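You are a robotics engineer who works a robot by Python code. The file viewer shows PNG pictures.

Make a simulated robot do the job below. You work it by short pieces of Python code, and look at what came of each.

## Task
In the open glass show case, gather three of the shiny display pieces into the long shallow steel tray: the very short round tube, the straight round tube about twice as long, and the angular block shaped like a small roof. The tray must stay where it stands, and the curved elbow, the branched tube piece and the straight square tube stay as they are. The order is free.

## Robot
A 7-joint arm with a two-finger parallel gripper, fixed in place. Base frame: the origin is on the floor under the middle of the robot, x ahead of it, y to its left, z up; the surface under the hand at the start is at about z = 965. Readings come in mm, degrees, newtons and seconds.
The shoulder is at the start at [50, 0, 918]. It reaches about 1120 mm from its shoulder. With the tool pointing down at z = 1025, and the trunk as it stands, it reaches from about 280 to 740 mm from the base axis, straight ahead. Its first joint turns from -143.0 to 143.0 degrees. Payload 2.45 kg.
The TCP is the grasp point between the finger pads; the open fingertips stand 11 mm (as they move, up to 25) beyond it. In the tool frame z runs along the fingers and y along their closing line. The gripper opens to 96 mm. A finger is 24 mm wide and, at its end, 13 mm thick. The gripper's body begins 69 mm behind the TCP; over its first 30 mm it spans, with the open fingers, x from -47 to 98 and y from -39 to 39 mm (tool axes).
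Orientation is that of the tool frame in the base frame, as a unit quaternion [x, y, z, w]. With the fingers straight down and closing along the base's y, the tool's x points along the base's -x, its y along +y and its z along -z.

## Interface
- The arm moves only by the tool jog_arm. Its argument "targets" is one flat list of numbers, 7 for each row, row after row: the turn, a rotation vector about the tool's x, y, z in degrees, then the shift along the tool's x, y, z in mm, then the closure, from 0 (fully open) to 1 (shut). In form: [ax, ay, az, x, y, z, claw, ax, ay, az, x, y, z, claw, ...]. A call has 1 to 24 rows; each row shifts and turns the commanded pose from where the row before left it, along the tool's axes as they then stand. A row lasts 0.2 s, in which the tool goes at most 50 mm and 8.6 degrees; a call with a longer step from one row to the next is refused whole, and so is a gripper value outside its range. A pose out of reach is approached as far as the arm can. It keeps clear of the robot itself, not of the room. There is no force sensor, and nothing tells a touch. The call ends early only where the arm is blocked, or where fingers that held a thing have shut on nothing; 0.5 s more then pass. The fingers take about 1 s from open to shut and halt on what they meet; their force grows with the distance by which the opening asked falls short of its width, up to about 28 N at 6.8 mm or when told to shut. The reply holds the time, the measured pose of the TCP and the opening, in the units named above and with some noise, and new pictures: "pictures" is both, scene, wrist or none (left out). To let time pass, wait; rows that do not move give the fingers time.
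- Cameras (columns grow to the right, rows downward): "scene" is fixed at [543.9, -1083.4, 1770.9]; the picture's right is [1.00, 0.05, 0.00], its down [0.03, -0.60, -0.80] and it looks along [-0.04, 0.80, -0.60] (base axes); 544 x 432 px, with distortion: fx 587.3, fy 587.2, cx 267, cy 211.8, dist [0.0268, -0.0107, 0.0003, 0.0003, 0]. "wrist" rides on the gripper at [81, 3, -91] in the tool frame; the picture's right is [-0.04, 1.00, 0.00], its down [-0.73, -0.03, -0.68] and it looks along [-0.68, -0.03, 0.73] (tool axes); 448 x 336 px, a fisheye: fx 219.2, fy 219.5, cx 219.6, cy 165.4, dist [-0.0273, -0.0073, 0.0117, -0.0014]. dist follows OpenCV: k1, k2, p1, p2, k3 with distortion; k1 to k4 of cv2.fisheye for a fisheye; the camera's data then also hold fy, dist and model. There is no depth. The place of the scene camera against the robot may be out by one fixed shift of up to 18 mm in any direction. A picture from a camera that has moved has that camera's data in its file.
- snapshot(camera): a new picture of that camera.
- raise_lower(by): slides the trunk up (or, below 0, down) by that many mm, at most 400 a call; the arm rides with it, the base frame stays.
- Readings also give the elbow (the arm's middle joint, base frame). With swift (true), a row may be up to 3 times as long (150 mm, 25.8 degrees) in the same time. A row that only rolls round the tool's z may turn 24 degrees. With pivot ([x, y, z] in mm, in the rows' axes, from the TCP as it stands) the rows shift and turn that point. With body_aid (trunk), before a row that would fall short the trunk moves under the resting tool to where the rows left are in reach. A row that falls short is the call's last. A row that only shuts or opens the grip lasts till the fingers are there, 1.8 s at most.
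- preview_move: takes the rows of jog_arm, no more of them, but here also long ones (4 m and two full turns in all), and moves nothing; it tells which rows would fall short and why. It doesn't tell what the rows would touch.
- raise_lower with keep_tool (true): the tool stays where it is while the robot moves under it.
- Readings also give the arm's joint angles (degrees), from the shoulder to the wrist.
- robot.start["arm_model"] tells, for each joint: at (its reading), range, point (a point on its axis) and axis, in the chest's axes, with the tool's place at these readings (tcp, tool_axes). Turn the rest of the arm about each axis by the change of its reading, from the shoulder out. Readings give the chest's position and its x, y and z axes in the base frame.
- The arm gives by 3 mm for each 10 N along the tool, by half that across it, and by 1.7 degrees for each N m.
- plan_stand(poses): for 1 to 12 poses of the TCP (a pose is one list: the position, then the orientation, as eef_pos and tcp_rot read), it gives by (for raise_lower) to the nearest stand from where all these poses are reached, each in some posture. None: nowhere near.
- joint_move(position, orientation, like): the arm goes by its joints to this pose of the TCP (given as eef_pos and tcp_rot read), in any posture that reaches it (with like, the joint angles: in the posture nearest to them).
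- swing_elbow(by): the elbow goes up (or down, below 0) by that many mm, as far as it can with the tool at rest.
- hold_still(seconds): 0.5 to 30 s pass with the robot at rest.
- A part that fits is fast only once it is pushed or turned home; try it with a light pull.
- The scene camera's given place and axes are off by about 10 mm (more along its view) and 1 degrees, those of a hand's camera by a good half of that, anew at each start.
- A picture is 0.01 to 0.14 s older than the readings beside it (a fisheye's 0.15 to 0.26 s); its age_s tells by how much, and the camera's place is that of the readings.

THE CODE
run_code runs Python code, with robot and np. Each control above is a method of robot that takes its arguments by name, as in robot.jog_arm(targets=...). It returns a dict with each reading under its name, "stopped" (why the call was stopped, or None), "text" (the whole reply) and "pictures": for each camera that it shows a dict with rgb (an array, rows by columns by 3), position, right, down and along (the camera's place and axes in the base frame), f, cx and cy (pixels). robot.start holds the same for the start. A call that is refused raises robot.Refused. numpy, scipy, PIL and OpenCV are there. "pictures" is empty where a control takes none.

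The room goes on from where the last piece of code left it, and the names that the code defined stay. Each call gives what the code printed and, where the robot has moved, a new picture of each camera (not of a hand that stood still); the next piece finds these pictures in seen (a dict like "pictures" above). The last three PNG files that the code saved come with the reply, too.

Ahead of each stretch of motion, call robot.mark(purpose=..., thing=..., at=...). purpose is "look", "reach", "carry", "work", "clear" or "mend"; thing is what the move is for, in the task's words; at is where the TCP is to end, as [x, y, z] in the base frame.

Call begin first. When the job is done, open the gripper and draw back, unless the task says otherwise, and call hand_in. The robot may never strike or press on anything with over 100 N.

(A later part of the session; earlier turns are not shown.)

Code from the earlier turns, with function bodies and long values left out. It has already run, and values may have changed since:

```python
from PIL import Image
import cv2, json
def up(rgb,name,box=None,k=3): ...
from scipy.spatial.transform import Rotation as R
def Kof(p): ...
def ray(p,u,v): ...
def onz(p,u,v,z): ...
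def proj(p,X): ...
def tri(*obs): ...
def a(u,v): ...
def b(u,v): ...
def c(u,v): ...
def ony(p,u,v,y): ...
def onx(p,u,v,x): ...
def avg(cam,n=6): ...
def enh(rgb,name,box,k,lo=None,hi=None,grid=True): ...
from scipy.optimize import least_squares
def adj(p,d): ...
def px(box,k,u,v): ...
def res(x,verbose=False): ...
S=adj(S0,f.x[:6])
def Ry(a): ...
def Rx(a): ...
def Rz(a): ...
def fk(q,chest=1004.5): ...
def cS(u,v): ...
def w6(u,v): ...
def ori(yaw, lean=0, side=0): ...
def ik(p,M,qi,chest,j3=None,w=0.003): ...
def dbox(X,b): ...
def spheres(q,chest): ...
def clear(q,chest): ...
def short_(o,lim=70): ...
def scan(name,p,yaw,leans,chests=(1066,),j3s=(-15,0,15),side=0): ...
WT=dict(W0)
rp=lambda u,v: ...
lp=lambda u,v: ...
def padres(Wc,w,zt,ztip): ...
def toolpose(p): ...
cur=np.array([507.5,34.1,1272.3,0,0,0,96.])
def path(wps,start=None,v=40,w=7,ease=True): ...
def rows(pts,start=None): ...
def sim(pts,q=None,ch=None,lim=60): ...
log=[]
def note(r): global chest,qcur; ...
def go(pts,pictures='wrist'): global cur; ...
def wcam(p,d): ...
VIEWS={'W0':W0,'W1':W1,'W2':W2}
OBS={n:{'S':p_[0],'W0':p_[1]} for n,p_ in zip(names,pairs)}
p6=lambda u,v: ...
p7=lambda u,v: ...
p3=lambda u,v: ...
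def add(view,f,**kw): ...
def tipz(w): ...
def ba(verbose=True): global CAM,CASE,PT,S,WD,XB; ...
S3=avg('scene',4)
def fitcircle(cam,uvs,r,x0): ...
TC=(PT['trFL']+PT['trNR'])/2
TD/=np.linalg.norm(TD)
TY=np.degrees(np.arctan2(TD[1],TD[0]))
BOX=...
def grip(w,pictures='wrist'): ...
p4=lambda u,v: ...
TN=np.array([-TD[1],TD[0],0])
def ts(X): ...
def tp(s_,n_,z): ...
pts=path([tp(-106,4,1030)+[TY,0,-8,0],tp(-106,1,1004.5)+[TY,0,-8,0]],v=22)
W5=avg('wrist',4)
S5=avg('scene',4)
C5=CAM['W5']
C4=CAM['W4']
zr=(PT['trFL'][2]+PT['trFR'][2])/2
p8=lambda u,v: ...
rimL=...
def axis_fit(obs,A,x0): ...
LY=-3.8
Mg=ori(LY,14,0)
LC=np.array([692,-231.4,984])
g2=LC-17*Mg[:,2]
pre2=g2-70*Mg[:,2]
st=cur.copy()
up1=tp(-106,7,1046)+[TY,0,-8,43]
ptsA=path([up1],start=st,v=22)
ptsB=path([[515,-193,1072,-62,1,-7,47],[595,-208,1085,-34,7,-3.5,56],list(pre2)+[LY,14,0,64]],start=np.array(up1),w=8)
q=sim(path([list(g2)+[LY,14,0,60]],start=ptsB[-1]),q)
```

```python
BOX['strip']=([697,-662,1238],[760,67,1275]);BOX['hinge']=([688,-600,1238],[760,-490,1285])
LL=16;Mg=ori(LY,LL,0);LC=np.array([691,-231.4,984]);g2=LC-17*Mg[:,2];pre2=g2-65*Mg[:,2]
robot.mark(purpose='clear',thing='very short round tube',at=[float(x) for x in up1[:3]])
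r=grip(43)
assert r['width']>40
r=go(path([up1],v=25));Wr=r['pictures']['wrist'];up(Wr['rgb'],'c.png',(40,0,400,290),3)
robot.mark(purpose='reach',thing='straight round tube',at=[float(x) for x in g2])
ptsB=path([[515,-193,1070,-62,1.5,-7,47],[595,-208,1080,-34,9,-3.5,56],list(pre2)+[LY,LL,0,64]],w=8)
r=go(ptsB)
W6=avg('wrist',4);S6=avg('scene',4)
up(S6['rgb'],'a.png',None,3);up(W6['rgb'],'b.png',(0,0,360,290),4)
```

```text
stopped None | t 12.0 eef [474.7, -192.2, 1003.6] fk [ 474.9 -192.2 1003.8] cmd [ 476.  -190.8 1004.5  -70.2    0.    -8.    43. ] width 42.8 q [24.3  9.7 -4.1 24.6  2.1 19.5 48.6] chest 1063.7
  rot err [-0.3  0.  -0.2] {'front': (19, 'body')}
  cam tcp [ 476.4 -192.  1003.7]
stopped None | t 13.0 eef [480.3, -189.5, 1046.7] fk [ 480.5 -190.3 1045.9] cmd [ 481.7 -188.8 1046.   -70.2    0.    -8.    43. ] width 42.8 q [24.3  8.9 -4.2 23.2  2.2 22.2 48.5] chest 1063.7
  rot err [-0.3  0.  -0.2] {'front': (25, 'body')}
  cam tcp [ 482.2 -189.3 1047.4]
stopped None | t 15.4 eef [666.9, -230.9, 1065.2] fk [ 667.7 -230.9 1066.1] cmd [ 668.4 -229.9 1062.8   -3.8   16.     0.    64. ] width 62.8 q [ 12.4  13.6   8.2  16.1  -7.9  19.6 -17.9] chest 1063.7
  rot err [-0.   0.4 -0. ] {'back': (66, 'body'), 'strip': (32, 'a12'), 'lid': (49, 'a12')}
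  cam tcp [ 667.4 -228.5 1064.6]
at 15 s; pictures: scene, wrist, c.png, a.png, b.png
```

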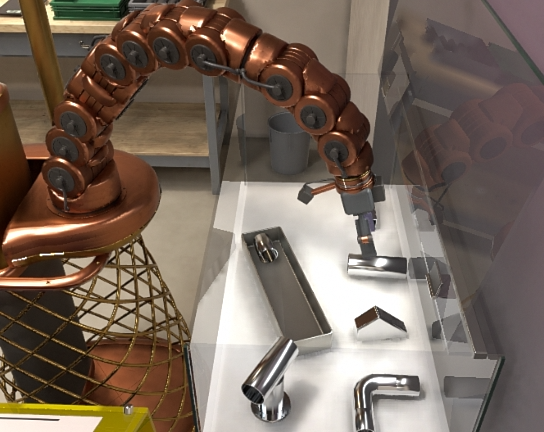

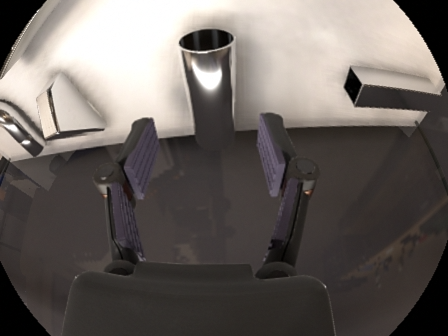

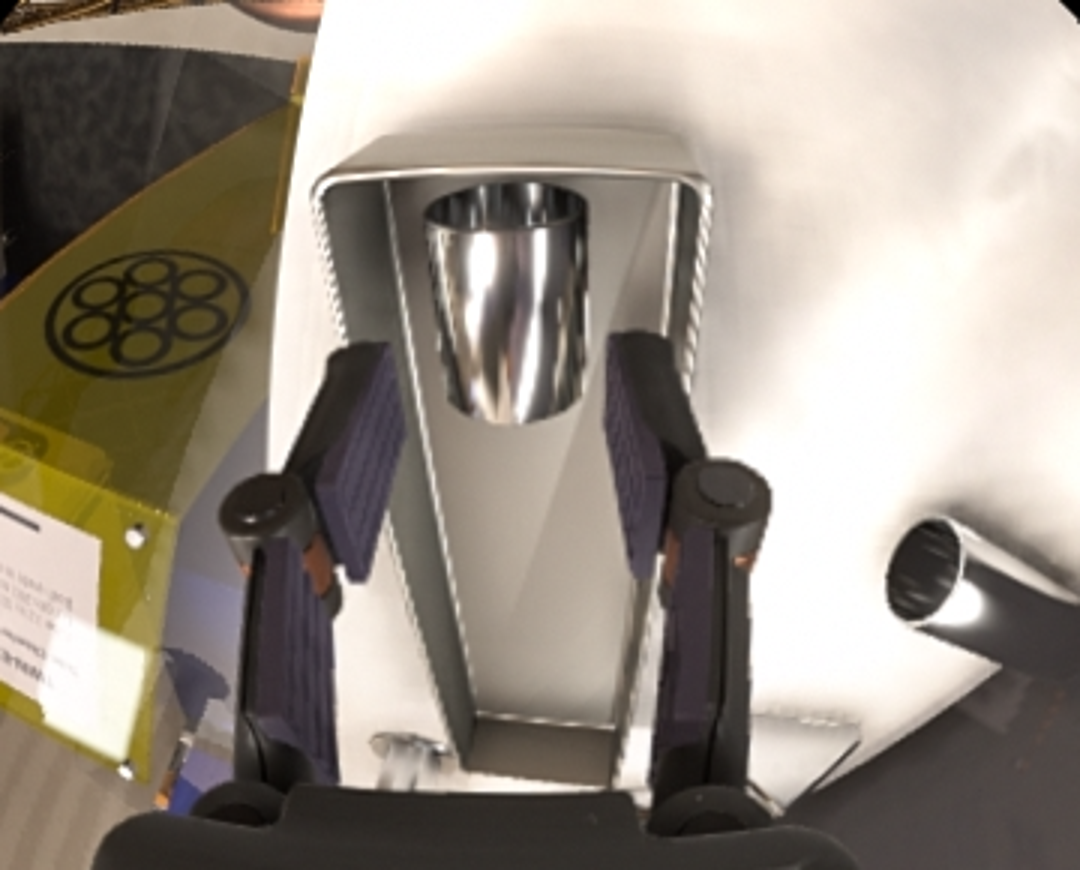

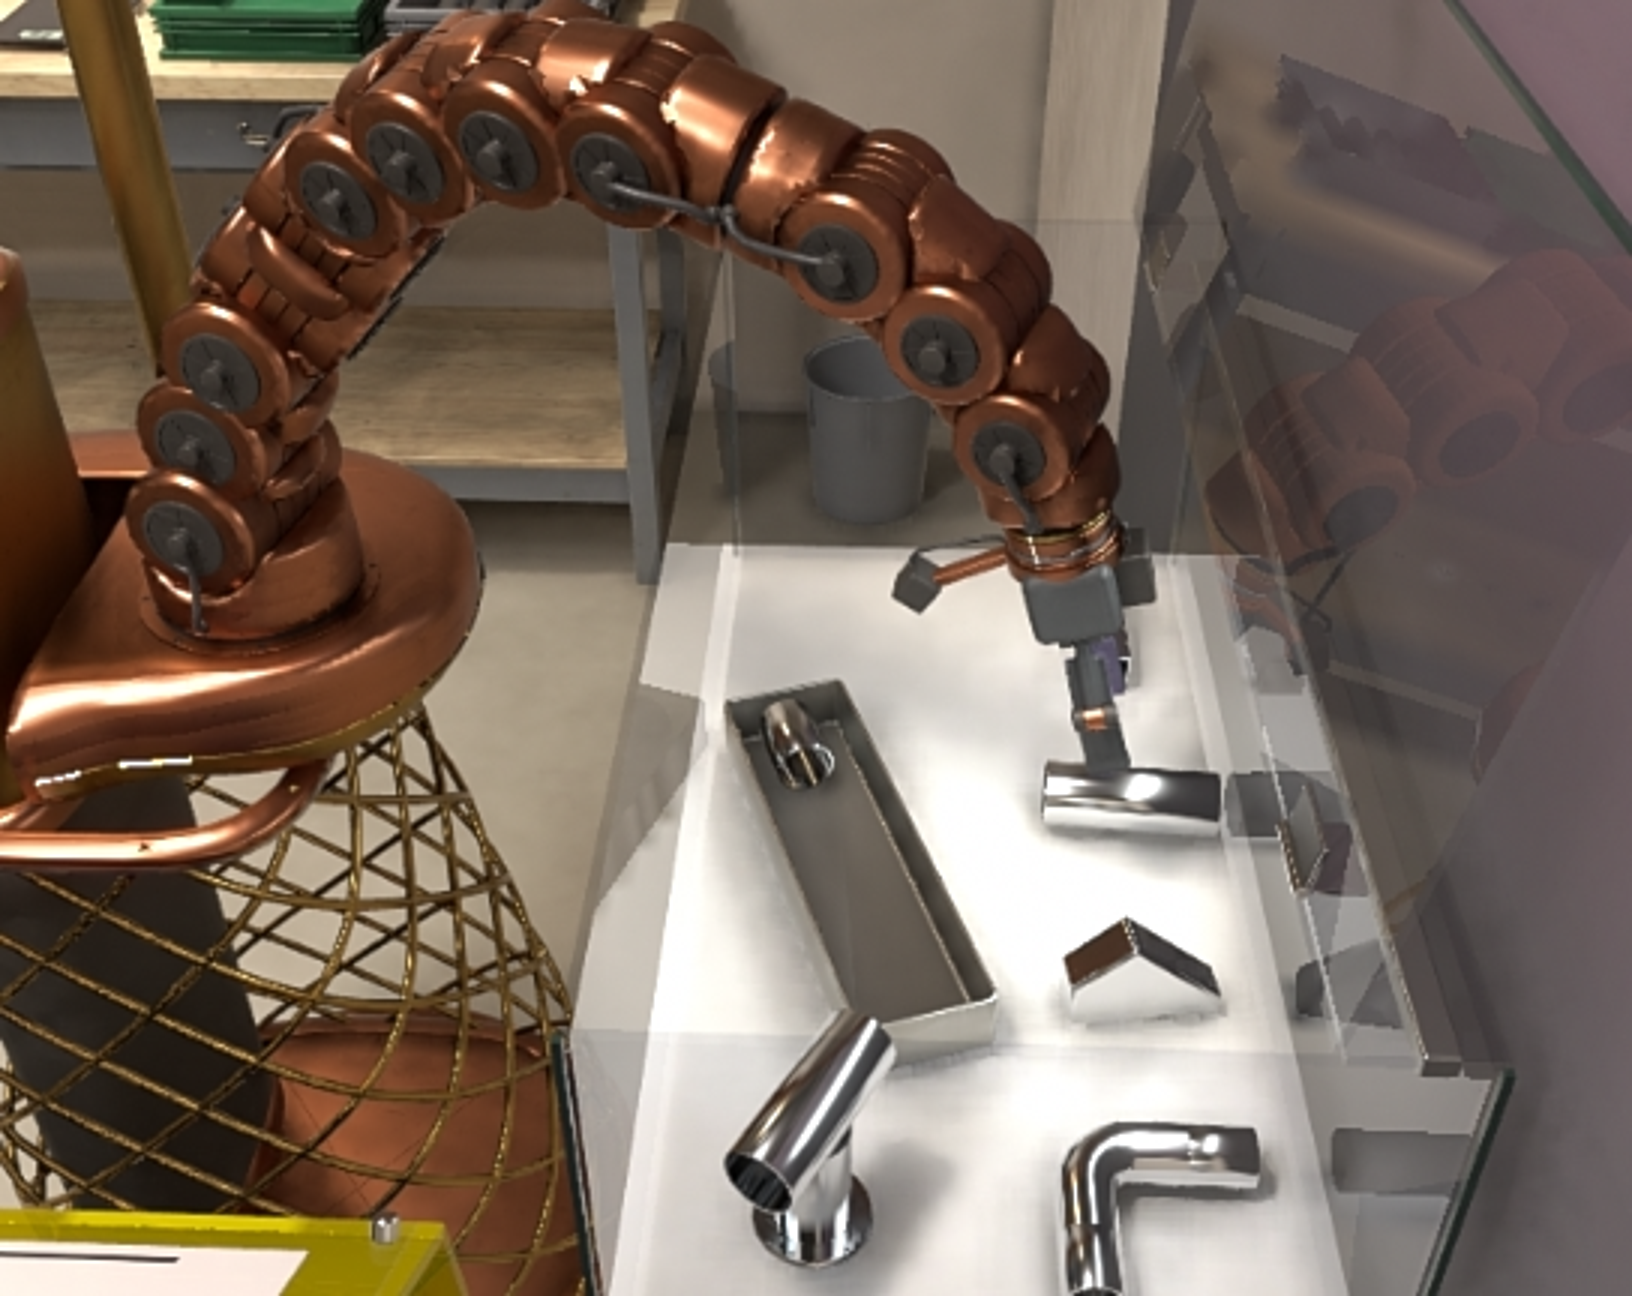

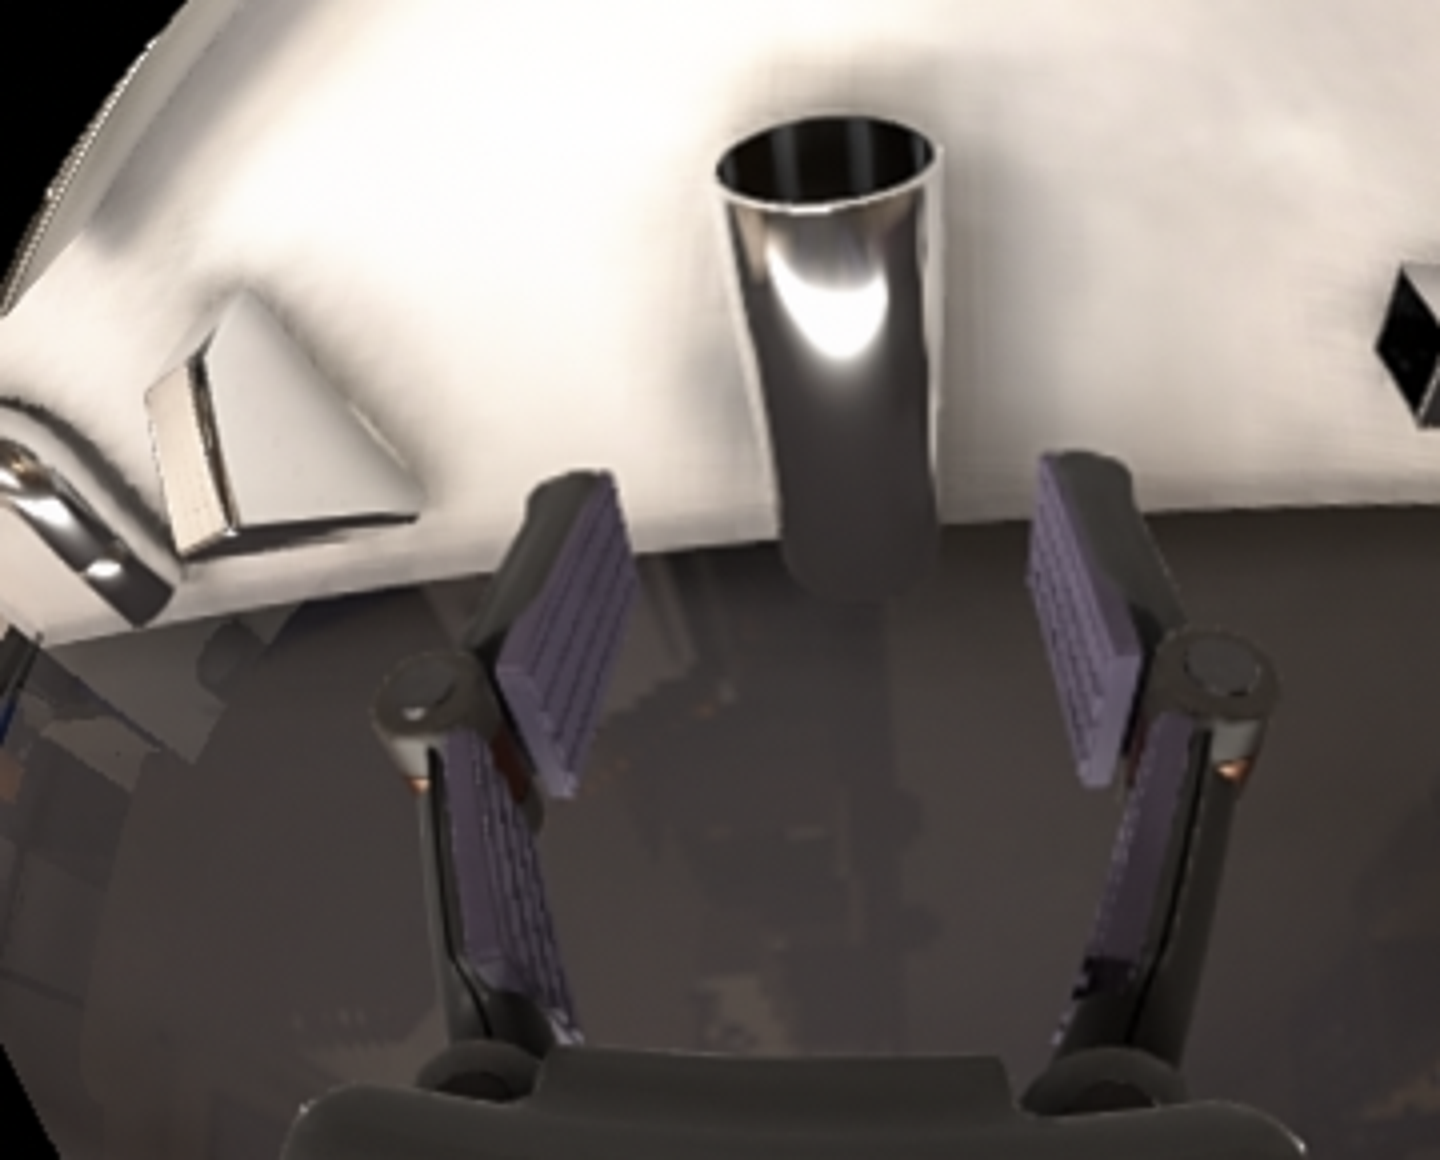

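```python
Wo=log[-3]['pictures']['wrist']
ims=[]
for Wp in (W5,Wo,Wr):
    Cc=wcam(Wp,WD);im=cv2.resize(Wp['rgb'],None,fx=4,fy=4,interpolation=cv2.INTER_CUBIC)
    for n_ in (-40.2,38.7):
        for s_ in np.arange(-140,145,20):
            u=(proj(Cc,tp(s_,n_,1003))[0]+.5)*4;cv2.circle(im,(int(u[0]),int(u[1])),2,(255,0,0),-1)
    ims.append(im[140:1140,440:1200])
Image.fromarray(np.hstack(ims[:2])).save('a.png');Image.fromarray(ims[2]).save('b.png')
Image.fromarray(np.hstack([cv2.resize(x['rgb'][215:365,225:345],None,fx=7,fy=7,interpolation=cv2.INTER_CUBIC) for x in (S3,S6)])).save('c.png')
```

```text
at 15 s; pictures: a.png, b.png, c.png
```

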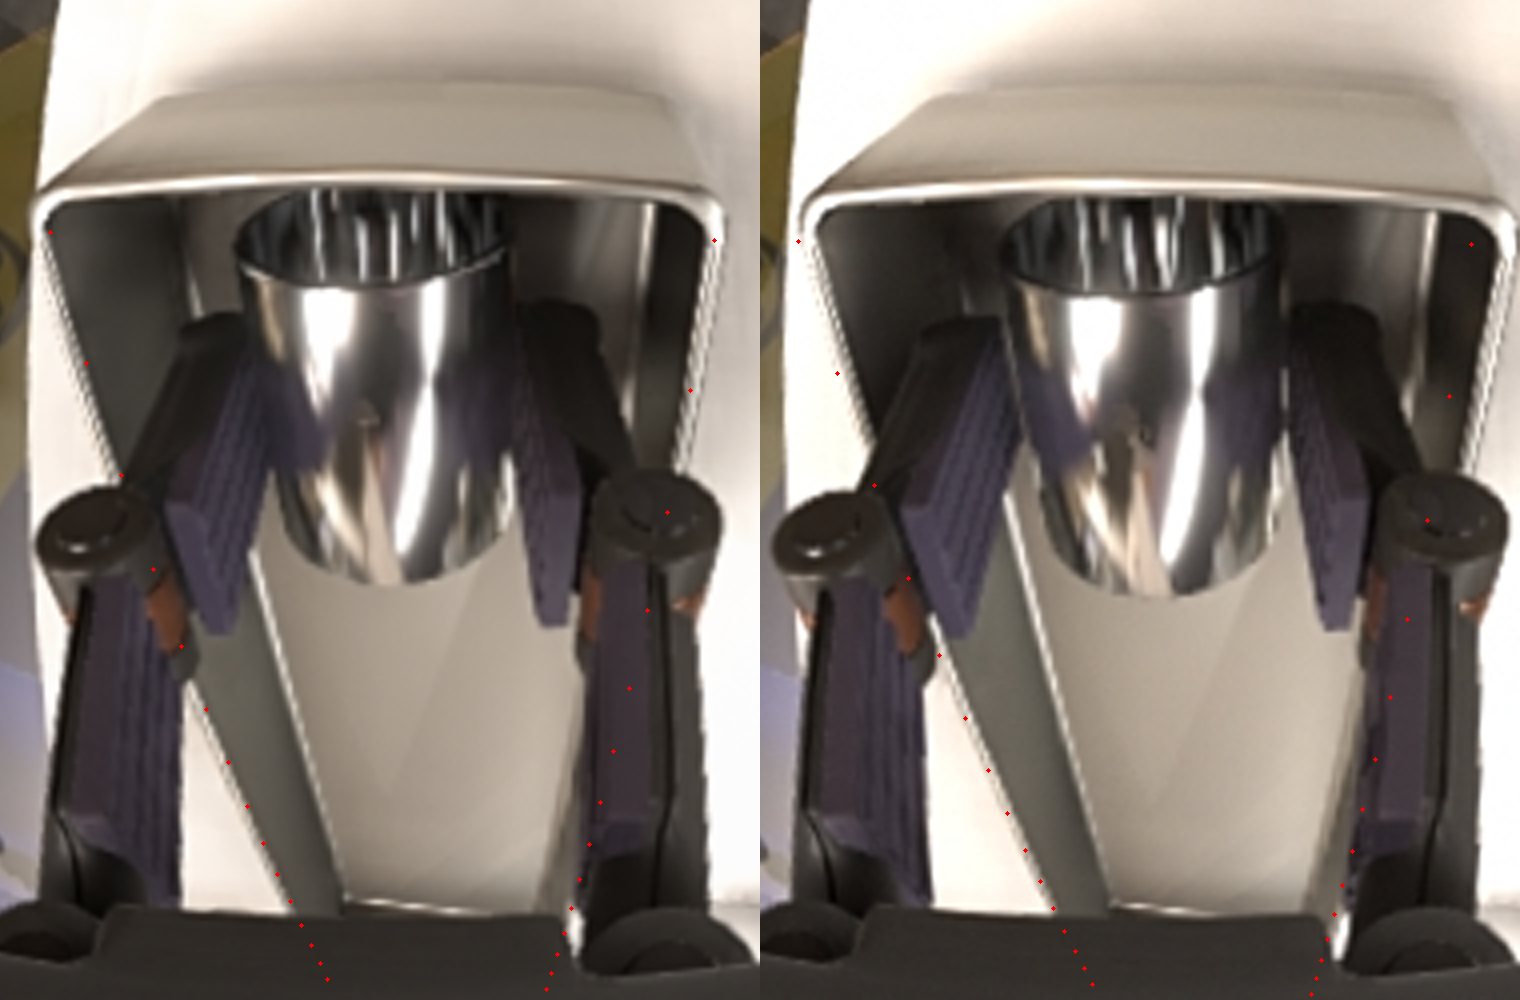

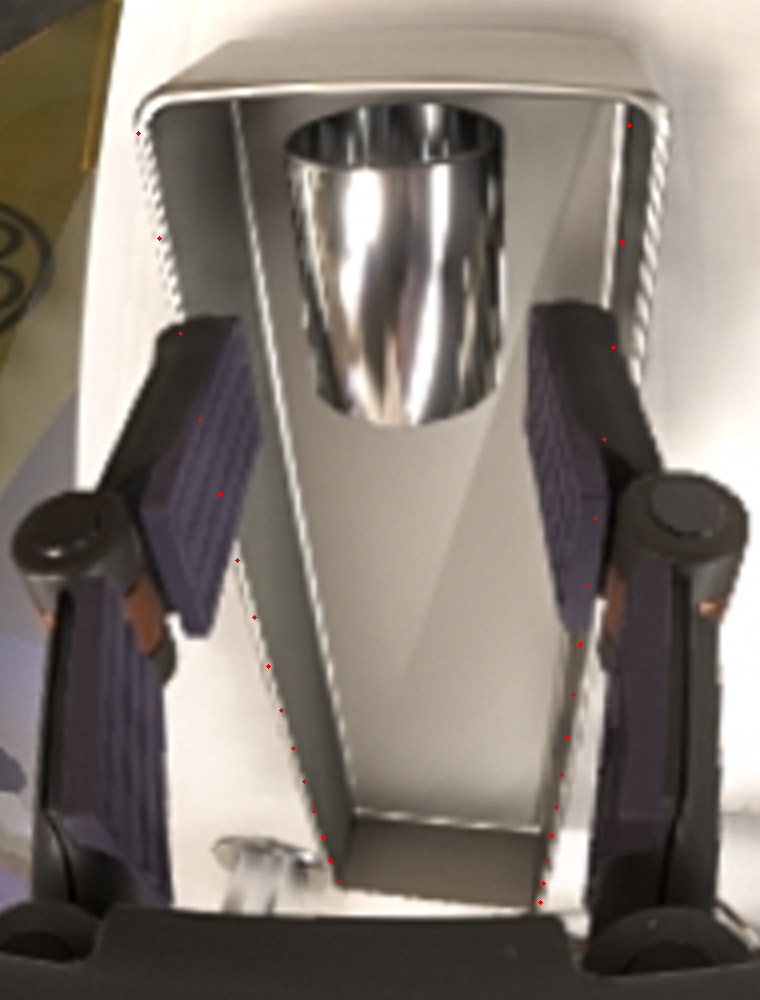

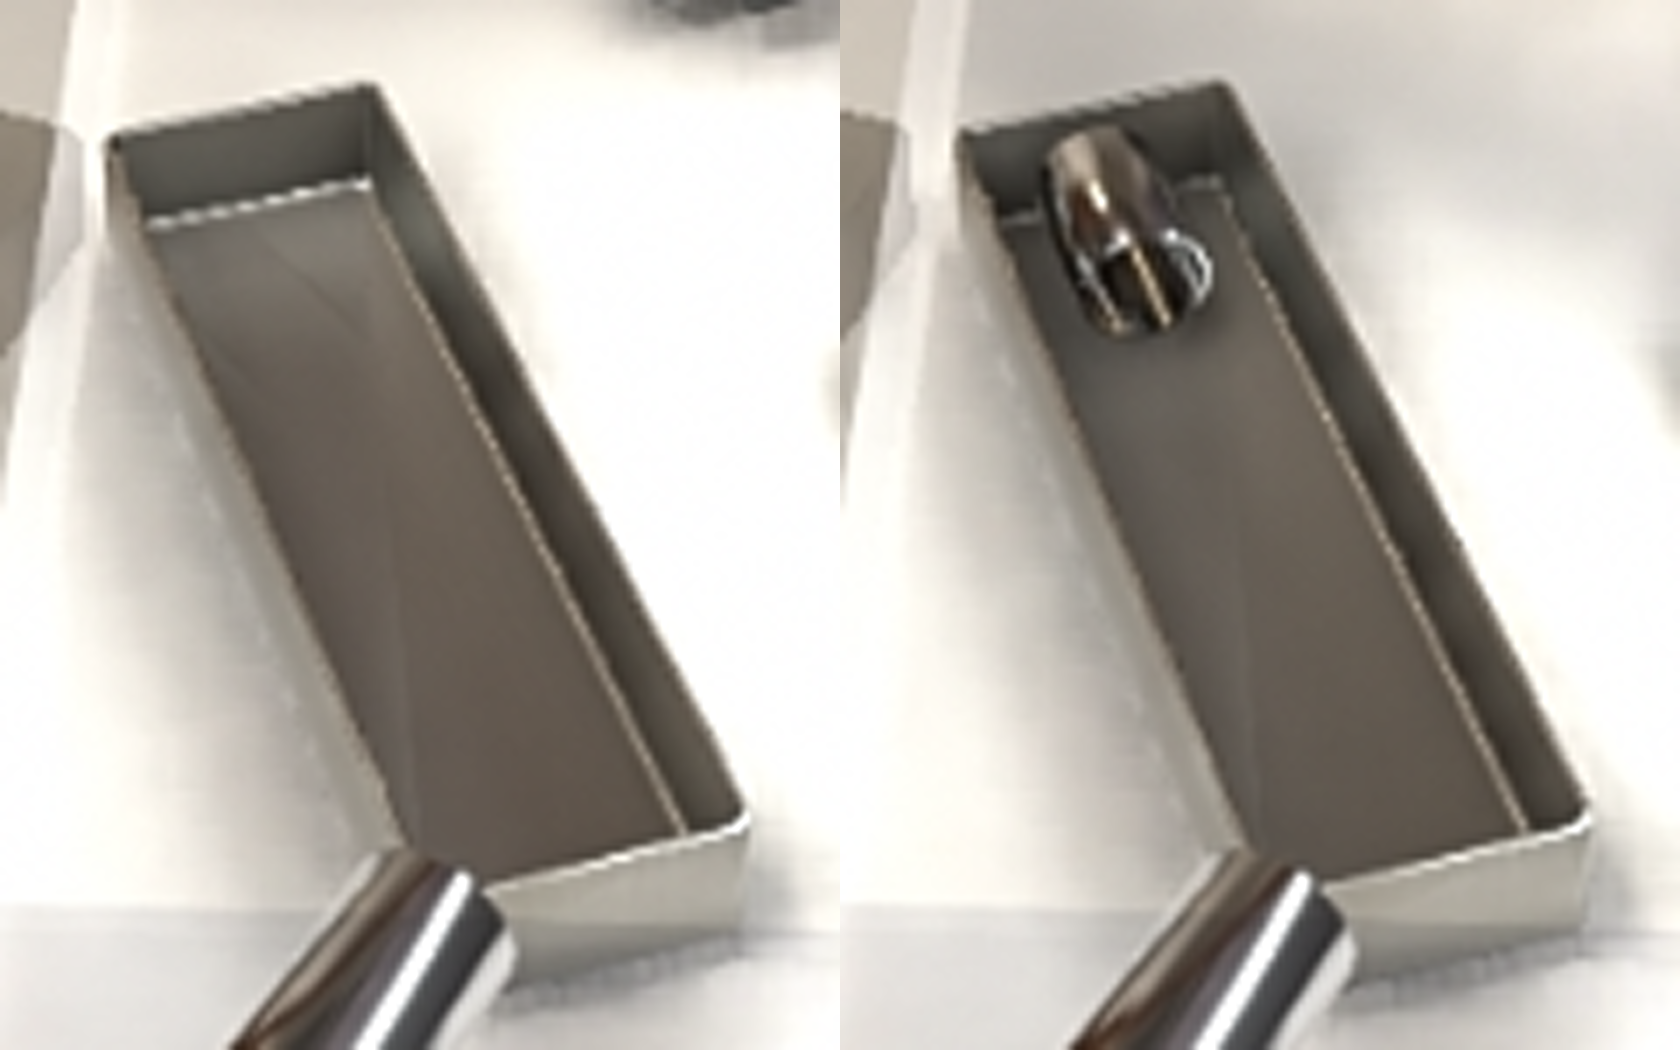

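```python
VIEWS['W6']=W6;q4=lambda u,v:px((0,0),4,u,v)
C6=wcam(W6,WD)
rim6=[q4(*t) for t in ((712,178),(735,143),(790,118),(850,111),(910,121),(941,150),(915,184),(860,206),(800,213),(745,205))]
for r_ in (20.5,21,21.5): x,e=fitcircle(C6,rim6,r_,[639,-227,985,-3]);print(r_,x,e)
OBS['longA']['W6']=tuple(proj(C6,x[:3])[0])
add('W6',q4,ridgeF=(238,531),ridgeN=(181,561),sqNL=(1424,428),eLF=(204,354),eLN=(146,397),eRF=(418,518))
add('S',lambda u,v:c(u,v)[1:],eLF=(672,797),eLN=(686,848),eRF=(918,812));add('W4',p8,eRF=(432,768))
OBS['ridgeF']['W4']=p8(228,948)
ba();C6=CAM['W6']
print(axis_fit([(C6,q4(716,205)),(C6,q4(778,535)),(C6,q4(943,180)),(C6,q4(941,520))],PT['longA'],[-3,21]),onz(C6,*q4(860,603),1005))
```

```text
20.5 [ 641.4 -226.8  984.    -1.3] [ 0.5 -0.  -0.7 -0.6 -0.2  0.5  0.1 -0.6 -0.7  0. ]
21 [ 643.1 -227.1  980.5   -1.3] [ 0.5 -0.  -0.7 -0.6 -0.2  0.5  0.2 -0.6 -0.7 -0. ]
21.5 [ 644.7 -227.4  977.    -1.3] [ 0.5 -0.  -0.7 -0.6 -0.2  0.5  0.2 -0.6 -0.7  0. ]
  res prior [-0.6 -0.3 -0.5 -0.2  0.6  0.2 -1.5  1.1  0.7 -0.8 -0.5 -1.3  0.4 -0.1
 -1. ]
  res dv [ 0.1  0.1  0.5  0.2 -0.3  0.3  0.5 -0.1  0.6 -0.4 -1.3  0.2  0.3 -0.2
  0.2 -0.  -0.3 -0.8 -0.7 -0.1 -0.7 -0.1  0.3 -0.   0.4 -0.  -1.3  0.
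 -0.2  1.5  0.7  0.9  0.3  0.3  0.2  0.  -8.2  0.2  1.4 -0.3  0.2 -0. ]
  res sqNL [  2.    2.4  -0.4   0.4  -0.8   0.3  -1.    1.7   0.1   0.1   4.9 -26.2]
  res longA [-0.4 -0.8 -0.4  0.6 -0.4  0.2  0.7 -0.9 -1.3 -0.5 -0.6 -0.4  0.3  7.5]
  res eRF [-0.5  0.2 -0.8  0.5  2.  -0.2]
  res pads [ 1.   0.3  1.4 -2.  -1.6  0.8 -1.   1.1 -0.5 -1.2 -1.  -2.9  0.2 -0.2
  0.8  0.1  0.8 -0.3  1.   0.3 -2.9  0.1 -2.   0.  -0.7 -1.1 -0.8 -0.2
  1.3  0.   1.4  0.7  0.9 -0.   0.8  0.1 -3.   0.3 -2.1  1.  -0.4 -0.1
 -0.3 -1.   2.   0.1  1.9  0.3]
scene [-7.8 -4.5 -7.4 -0.1  0.5  0.1] wrist [-7.52, 5.62, 3.33, -0.5, -0.29, -0.79] [0.4 0.4 1.  0.1 0.2 0.2]
case [ 413.4  762.8 -662.2   67.1 1250.8  966.5    0.3  702.7] [2.  2.2 4.7 3.  2.6 3.3 0.3 2.5] pads [11.4 42.4] {54.9: np.float64(22.89402900007081), 70.3: np.float64(19.87732486118877), 95.8: np.float64(10.265101725939852)}
trFL [ 423.8 -169.4 1002.5] [0.8 0.8 1.6]
trFR [ 498.8 -141.6 1002.9] [0.6 0.6 1.7]
trNR [ 600.1 -417.6 1002. ] [1.4 1.8 1.7]
sqNL [679.9 -94.8 991.8] [1.5 0.8 1.7]
sqNR [704.8 -94.1 993.7] [1.3 0.8 1.5]
sqFL [677.2  35.2 992.8] [1.2 1.  1.6]
sqFR [705.1  34.7 993.4] [1.3 1.  1.6]
ridgeF [ 675.6 -371.5 1019.4] [1.5 1.7 1.5]
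ridgeN [ 679.5 -397.4 1020.5] [1.5 1.8 1.6]
hingeF [ 695.1  -14.2 1257.2] [1.5 1.1 1.4]
shortA [582.4 -43.8 984. ] [0.8 0.6 1.9]
longA [ 640.  -227.3  983.5] [1.1 0.8 1.4]
eLF [ 642.5 -376.1  990.2] [1.5 1.6 1.7]
eLN [ 646.  -401.6  993.1] [1.6 1.8 1.7]
eRF [ 730.1 -363.3  972.3] [1.7 1.5 1.7]
(array([-2.6, 20.8,  0.2, -0. ]), array([-0.2,  0.2, -0.2,  0.2,  0.1, -0. ])) [ 744.7 -232.1 1005. ]
at 15 s; pictures: none, as the robot has not moved
```

```python
OBS['sqNR']['W6']=OBS['sqNL'].pop('W6')
ba();C6=CAM['W6']
for r_ in (20.5,21): x,e=fitcircle(C6,rim6,r_,[639,-227,985,-3]);print(r_,x)
print(axis_fit([(C6,q4(716,205)),(C6,q4(778,535)),(C6,q4(943,180)),(C6,q4(941,520))],PT['longA'],[-3,21]),onz(C6,*q4(860,603),1005))
```

```text
res prior [-0.4 -0.3 -0.6 -0.1  0.7  0.3 -1.5  1.2  0.7 -0.8 -0.5 -1.1  0.5 -0.1
 -1. ]
  res dv [ 0.1  0.1  0.4  0.1 -0.2  0.8  0.6 -0.1  0.5 -0.4 -1.2  0.7  0.1 -0.1
  0.1 -0.1 -0.1 -0.4 -0.7  0.  -0.5 -0.1  0.2  0.1  0.4  0.  -0.9 -0.1
 -0.4  1.8  0.8  0.9  0.5  0.2  0.2  0.1 -2.3 -0.3  0.8  0.1  0.2 -6.9]
  res trFR [ 0.3  0.3 -0.4 -0.7 -0.2  0.1 -1.5  0.4  1.  -0.3]
  res ridgeF [-0.5  0.6  1.2 -0.5  1.2 -0.3  1.5  0.2 -1.2  0.3]
  res eRF [-0.2 -0.1 -0.7  0.6  1.9  0.4]
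  res pads [ 1.   0.2  1.5 -2.1 -1.6  0.7 -1.   1.  -0.6 -1.1 -0.9 -2.8  0.2 -0.1
  0.9  0.1  0.8 -0.3  1.1  0.3 -3.   0.  -2.  -0.1 -0.8 -1.  -0.8 -0.1
  1.3  0.1  1.4  0.8  0.9 -0.1  0.9  0.  -3.1  0.2 -2.1  1.  -0.4 -0.1
 -0.3 -1.   1.9  0.2  1.9  0.3]
scene [-5.2 -4.6 -8.8 -0.1  0.5  0.3] wrist [-7.53, 5.82, 3.49, -0.47, -0.32, -0.68] [0.4 0.4 0.9 0.1 0.2 0.2]
case [ 414.1  762.8 -662.7   66.4 1251.1  966.9    0.4  702.8] [2.1 2.1 4.7 3.  2.5 3.4 0.3 2.5] pads [11.4 42.4] {54.9: np.float64(22.93275227381439), 70.3: np.float64(19.91189079815955), 95.8: np.float64(10.309023978300246)}
trFL [ 423.9 -169.5 1002.4] [0.8 0.8 1.5]
trFR [ 498.9 -141.7 1003. ] [0.6 0.6 1.7]
trNR [ 600.1 -417.8 1002.4] [1.4 1.8 1.6]
sqNL [676.9 -93.8 994.2] [1.1 0.7 1.4]
sqNR [704.4 -94.1 993.9] [1.1 0.8 1.3]
sqFL [676.8  34.9 993.3] [1.2 0.9 1.5]
sqFR [704.5  34.4 993.9] [1.3 1.  1.5]
ridgeF [ 675.8 -371.6 1019.9] [1.4 1.7 1.5]
ridgeN [ 679.6 -397.5 1020.8] [1.5 1.8 1.5]
hingeF [ 694.8  -14.2 1257.2] [1.5 1.1 1.4]
shortA [582.2 -43.7 984.5] [0.8 0.6 1.9]
longA [ 640.4 -227.8  983.5] [1.  0.7 1.4]
eLF [ 643.4 -376.   990.6] [1.4 1.6 1.6]
eLN [ 646.6 -401.5  993.3] [1.5 1.8 1.6]
eRF [ 730.  -363.9  973.3] [1.6 1.6 1.6]
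20.5 [ 639.3 -227.9  985.1   -2. ]
21 [ 640.9 -228.3  981.6   -2. ]
(array([-3.6, 20.8, -0.1,  0. ]), array([-0.2,  0.2, -0.2,  0.2, -0.1,  0. ])) [ 747.9 -234.9 1005. ]
at 15 s; pictures: none, as the robot has not moved
```

```python
def truetool(cam):
    Wc=adj(WT,WD);A=np.stack([cam[k] for k in('right','down','along')],1);B=np.stack([Wc[k] for k in('right','down','along')],1)
    M=R.from_matrix(A@B.T).as_matrix();return cam['position']-M@Wc['position'],M
for v in VIEWS: t,M=truetool(CAM[v]);print(v,t,toolpose(VIEWS[v])[0],round(np.degrees(np.arctan2(-M[1,0],-M[0,0])),1))
t,M=truetool(C6);off=t-cur[:3];print(off)
LC=np.array([692,-231.1,983.5]);g2=LC-18*Mg[:,2]-off;print(g2)
robot.mark(purpose='reach',thing='straight round tube',at=[float(x) for x in g2])
pts=path([list(g2)+[-3.3,LL,0,58]],v=25);sim(pts)
r=go(pts)
W7=avg('wrist',4);S7=avg('scene',4)
up(S7['rgb'],'a.png',(170,60,450,360),5);up(W7['rgb'],'b.png',(0,0,360,290),4)
```

```text
W0 [ 508.4   34.5 1273.7] [ 508.2   34.2 1273.4] 0.1
W1 [ 508.5   35.  1333.7] [ 507.9   35.1 1333.2] 0.1
W2 [ 599.9  -46.1 1152.2] [ 599.8  -46.  1152.1] 27.1
W3 [ 607.3  -32.2 1003.1] [ 607.9  -32.2 1003.5] 26.0
W4 [ 488.1 -195.  1065. ] [ 487.4 -195.1 1065.6] -69.9
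W5 [ 476.6 -191.4 1006.1] [ 476.  -192.  1005.7] -69.9
W6 [ 665.5 -230.  1065.1] [ 667.4 -228.5 1064.6] -4.5
[-2.9 -0.1  2.3]
[ 690.  -230.6  998.5]
[ 672. -230. 1052.   -4.   16.    0.   63.] [ 12.  14.   8.  16.  -8.  19. -18.] 0.0 {'strip': (31, 'a12'), 'lid': (49, 'a12')} fing 61
[ 679. -230. 1031.   -4.   16.    0.   61.] [ 12.  15.   9.  16.  -8.  18. -18.] 0.0 {'back': (54, 'body'), 'strip': (30, 'a12'), 'lid': (49, 'a12')} fing 54
[ 686. -231. 1009.   -3.   16.    0.   59.] [ 11.  16.   9.  16.  -7.  18. -19.] 0.0 {'front': (56, 'a8'), 'back': (47, 'body'), 'strip': (29, 'a12'), 'lid': (54, 'a11')} fing 47
[ 690. -231.  999.   -3.   16.    0.   58.] [ 11.  16.   9.  16.  -7.  17. -19.] 0.0 {'front': (51, 'a8'), 'back': (44, 'body'), 'strip': (31, 'a12'), 'lid': (56, 'a11')} fing 43
stopped None | t 16.6 eef [689.0, -230.2, 998.9] fk [ 690.2 -231.6  996.2] cmd [ 690.  -230.6  998.5   -3.3   16.     0.    58. ] width 58.9 q [ 11.2  16.2   8.9  15.8  -6.9  17.5 -19.5] chest 1063.7
  rot err [0.3 0.3 0.2] {'front': (49, 'a8'), 'back': (43, 'body'), 'strip': (30, 'a12'), 'lid': (56, 'a11')}
  cam tcp [ 690.5 -231.   998.1]
at 17 s; pictures: scene, wrist, a.png, b.png
```

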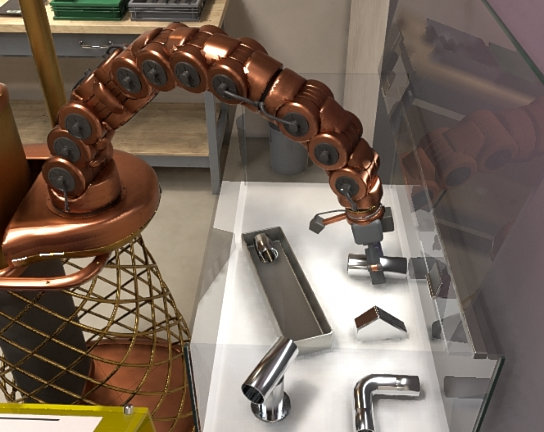

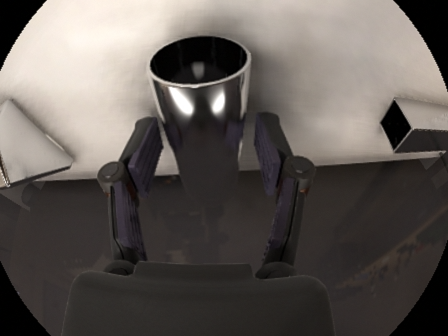

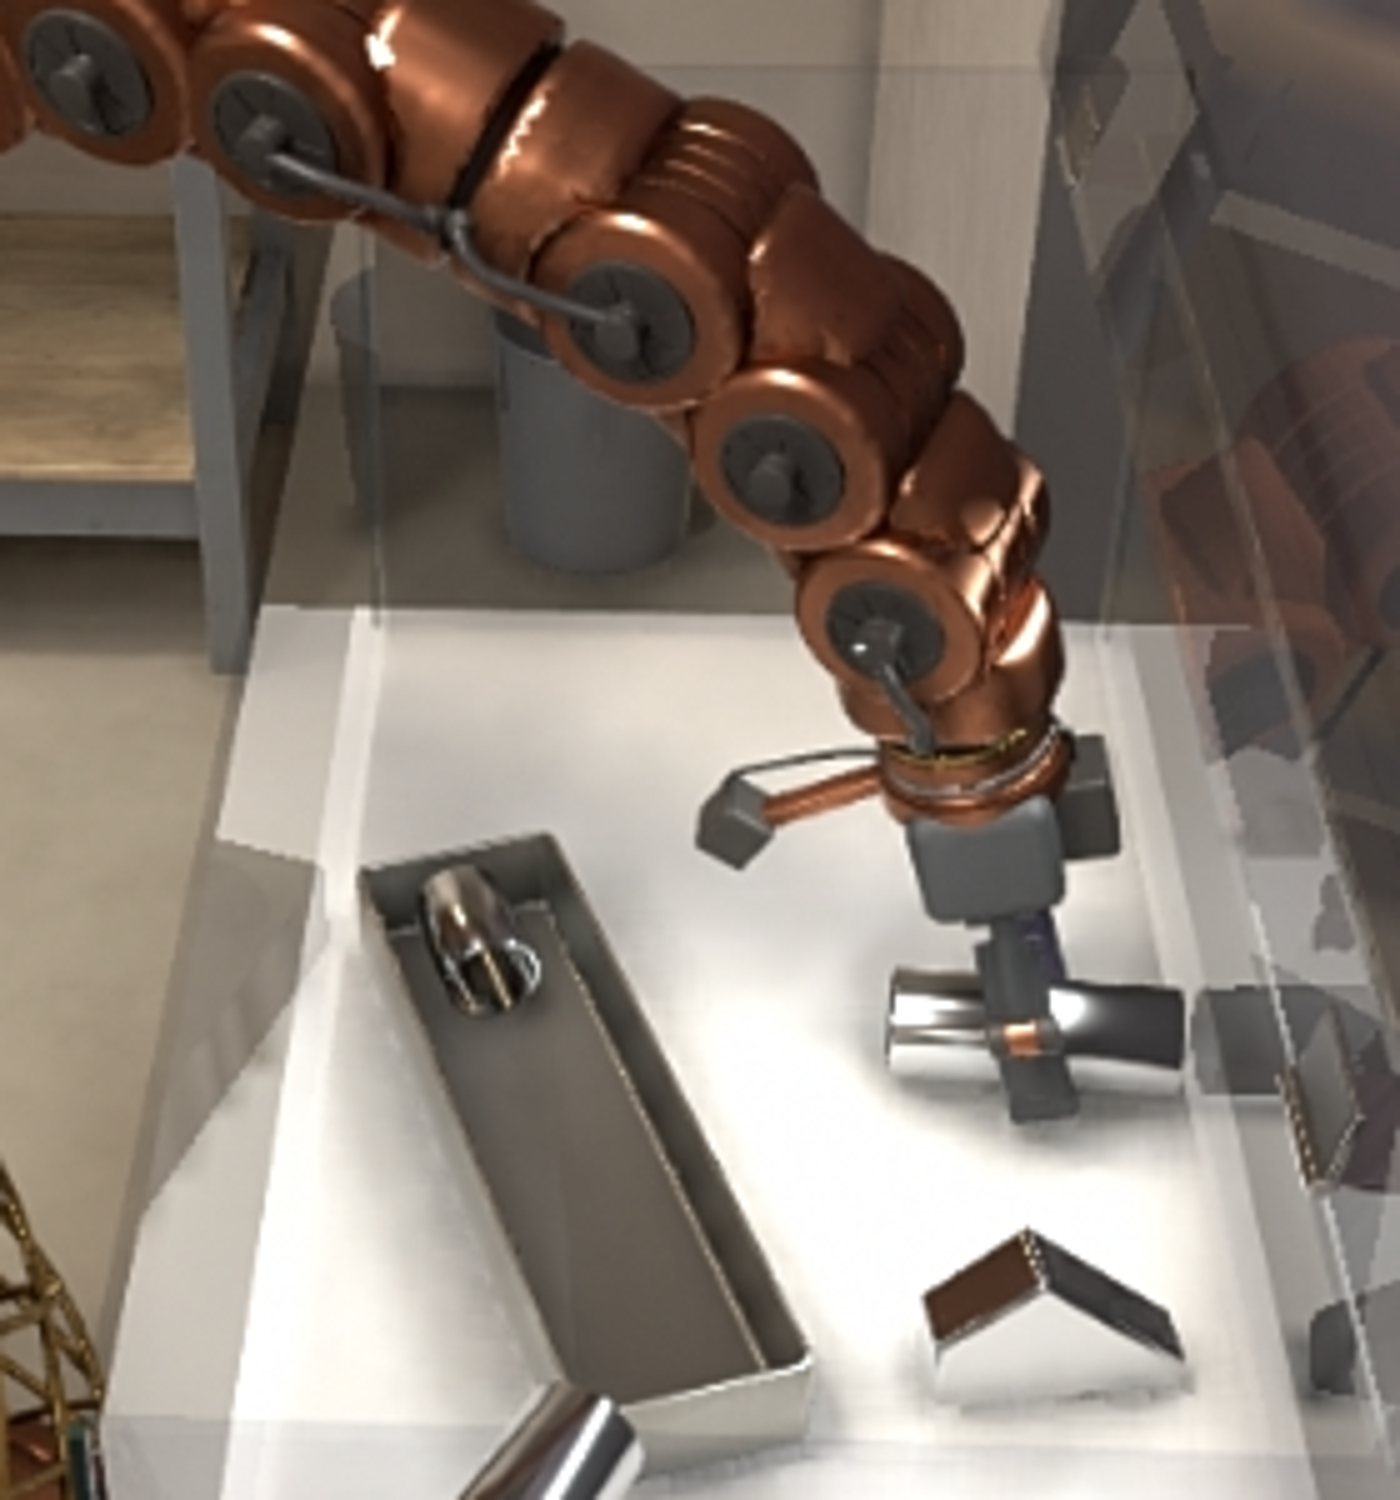

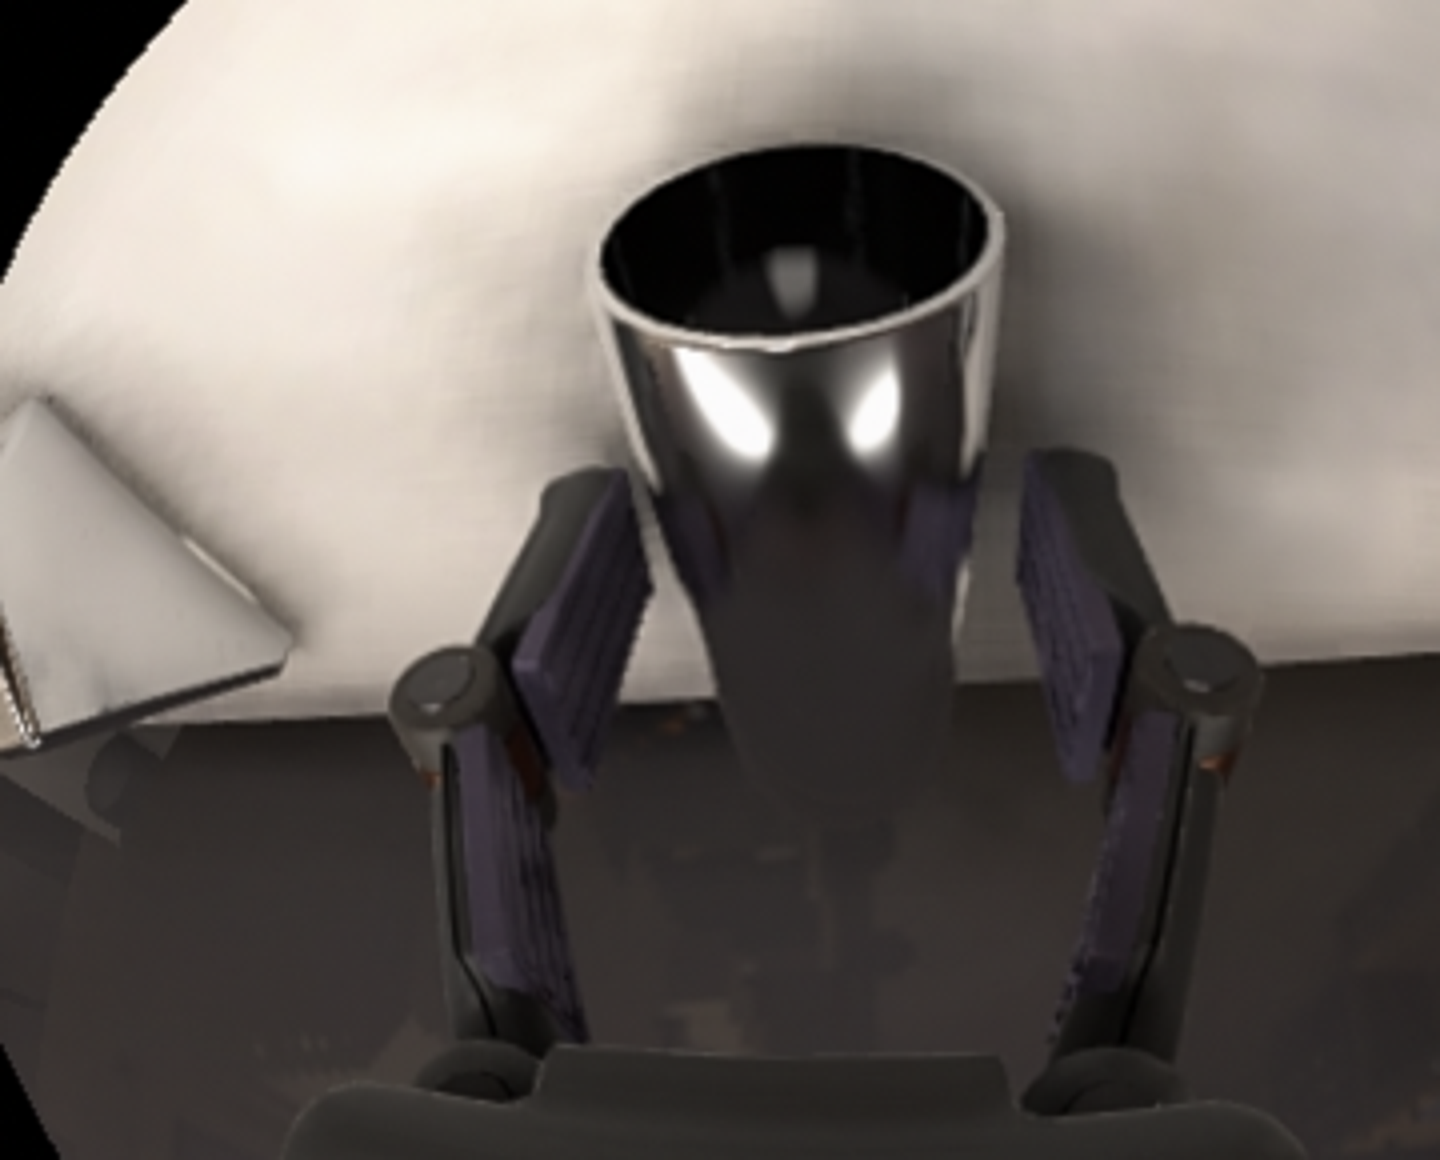

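```python
C7=wcam(W7,WD);t7,M7=toolpose(W7)
rim7=[q4(*t) for t in ((588,270),(615,212),(700,162),(820,138),(920,151),(980,184),(1005,228),(972,286),(890,330),(780,350),(680,343),(615,316))]
for r_ in (20.5,20.8,21,21.5): x,e=fitcircle(C7,rim7,r_,[639,-227,985,-3]);print(r_,x,x[:3]-t7)
print(e)
VIEWS['W7']=W7;OBS['longA']['W7']=tuple(proj(C7,x[:3])[0]);add('W7',q4,ridgeF=(38,745),eRF=(283,666));OBS['sqNR']['W7']=(394.5,153)
ba();print(truetool(CAM['W7'])[0])
# the tray as it stands now
Cr=wcam(Wr,WD);pr=lambda u,v:px((110,35),4,u,v)
for nm,l in dict(left_in=((156,135),(172,230),(186,315),(243,560),(338,880)),right_in=((652,135),(645,240),(635,345),(585,640),(540,900)),far=((400,100),),near=((440,897),)).items(): print(nm,[ts(onz(Cr,*pr(*t),1003))[:2] for t in l])
print('short tube ends',ts(onz(Cr,*pr(400,165),1005)),ts(onz(Cr,*pr(405,427),1005)))
```

```text
20.5 [ 639.4 -227.5  986.6   -3. ] [-51.1   3.5 -11.5]
20.8 [ 640.  -227.7  985.5   -3. ] [-50.5   3.4 -12.7]
21 [ 640.4 -227.8  984.7   -3. ] [-50.1   3.3 -13.4]
21.5 [ 641.5 -228.   982.9   -3. ] [-49.    3.  -15.3]
[ 0.3 -0.2 -0.1 -0.5 -0.4  0.2  0.2  0.4 -0.5 -0.5 -0.1  0.3]
  res prior [-1.1 -0.5 -0.4 -0.1  0.6 -0.3 -1.5  1.3  0.4 -0.5 -0.7 -0.5  0.6 -0.1
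 -3.2]
  res dv [  0.3   0.1   0.2   0.4  -0.2   0.5   0.6   0.1   0.3  -0.1  -1.2   0.5
  -0.2  -0.6  -0.1  -0.5   0.2  -0.8  -0.5  -1.3  -0.2  -0.3   0.1  -0.4
  -0.3  -0.3  -0.5  -0.4  -0.1   0.7  -0.1   0.3   1.   -0.    0.3  -0.1
  -3.7  -0.8   1.8  -0.8   0.2 -10.3  -1.8  -1.6  -0.2   0.2   0.1  -0. ]
  res trFR [ 0.9 -0.  -0.1 -0.3  0.   0.4 -1.7  0.1  0.6 -0.1]
  res ridgeF [-0.3  0.1  1.2 -0.5  1.1 -0.4  1.1  0.6 -0.9  1.6 -0.3 -1.1]
  res pads [ 1.2 -0.1  1.8 -2.3 -1.7  0.5 -0.8  0.8 -0.2 -0.7 -0.3 -2.5  0.7  0.2
  1.6  0.2  1.  -0.6  1.5  0.2 -3.1 -0.2 -1.8 -0.2 -0.5 -0.8 -0.2  0.1
  1.5  0.4  1.9  1.   1.  -0.3  1.2 -0.1 -3.2  0.1 -2.   0.9 -0.2  0.2
  0.2 -0.8  2.1  0.4  2.4  0.4]
  res sg [ 0.5  0.6  0.4 -0.8 -0.2 -1.5]
scene [-14.9  -7.6  -5.4  -0.1   0.5  -0.2] wrist [-7.27, 6.56, 2.01, -0.28, -0.43, -0.27] [0.4 0.4 1.5 0.1 0.2 0.2]
case [ 411.3  759.8 -666.6   62.6 1255.1  967.6   -0.   699.8] [2.1 2.1 4.5 3.1 2.7 3.7 0.2 2.4] pads [11.4 42.3] {54.9: np.float64(21.38138618590552), 70.3: np.float64(18.34256064746812), 95.8: np.float64(8.767435661761244)}
trFL [ 423.  -169.6 1003.9] [0.7 0.8 1.9]
trFR [ 498.4 -142.  1005.2] [0.6 0.6 2. ]
trNR [ 597.1 -420.2 1004.7] [1.2 1.8 1.9]
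sqNL [676.2 -95.6 996.6] [1.1 0.8 1.8]
sqNR [704.7 -96.5 995.9] [0.9 0.8 1.7]
sqFL [676.9  32.6 995.8] [1.2 0.9 1.9]
sqFR [704.4  31.9 996.5] [1.3 1.  1.9]
ridgeF [ 673.3 -374.  1022.5] [1.2 1.6 1.7]
ridgeN [ 676.4 -400.5 1023. ] [1.3 1.7 1.8]
hingeF [ 694.9  -15.9 1259.2] [1.5 1.1 1.7]
shortA [581.9 -44.9 987.2] [0.8 0.6 2.2]
longA [ 638.6 -228.7  986.1] [0.9 0.7 1.8]
eLF [ 640.1 -378.3  992.4] [1.3 1.6 2. ]
eLN [ 642.9 -404.1  995.2] [1.3 1.7 2. ]
eRF [ 727.  -367.3  975.2] [1.5 1.5 1.9]
[ 689.2 -232.2  998. ]
left_in [array([-139. ,  -37.9]), array([-120.7,  -38.3]), array([-103. ,  -39.2]), array([-37.8, -40.3]), array([145.9, -42.7])]
right_in [array([-138. ,   42.7]), array([-119.7,   42.8]), array([-99.4,  42.7]), array([-18.9,  39.6]), array([143.8,  37.6])]
far [array([-142.5,    4.1])]
near [array([150.5,  -1.8])]
short tube ends [-132.1    3.9 1005. ] [ -80.     1.3 1005. ]
at 17 s; pictures: none, as the robot has not moved
```

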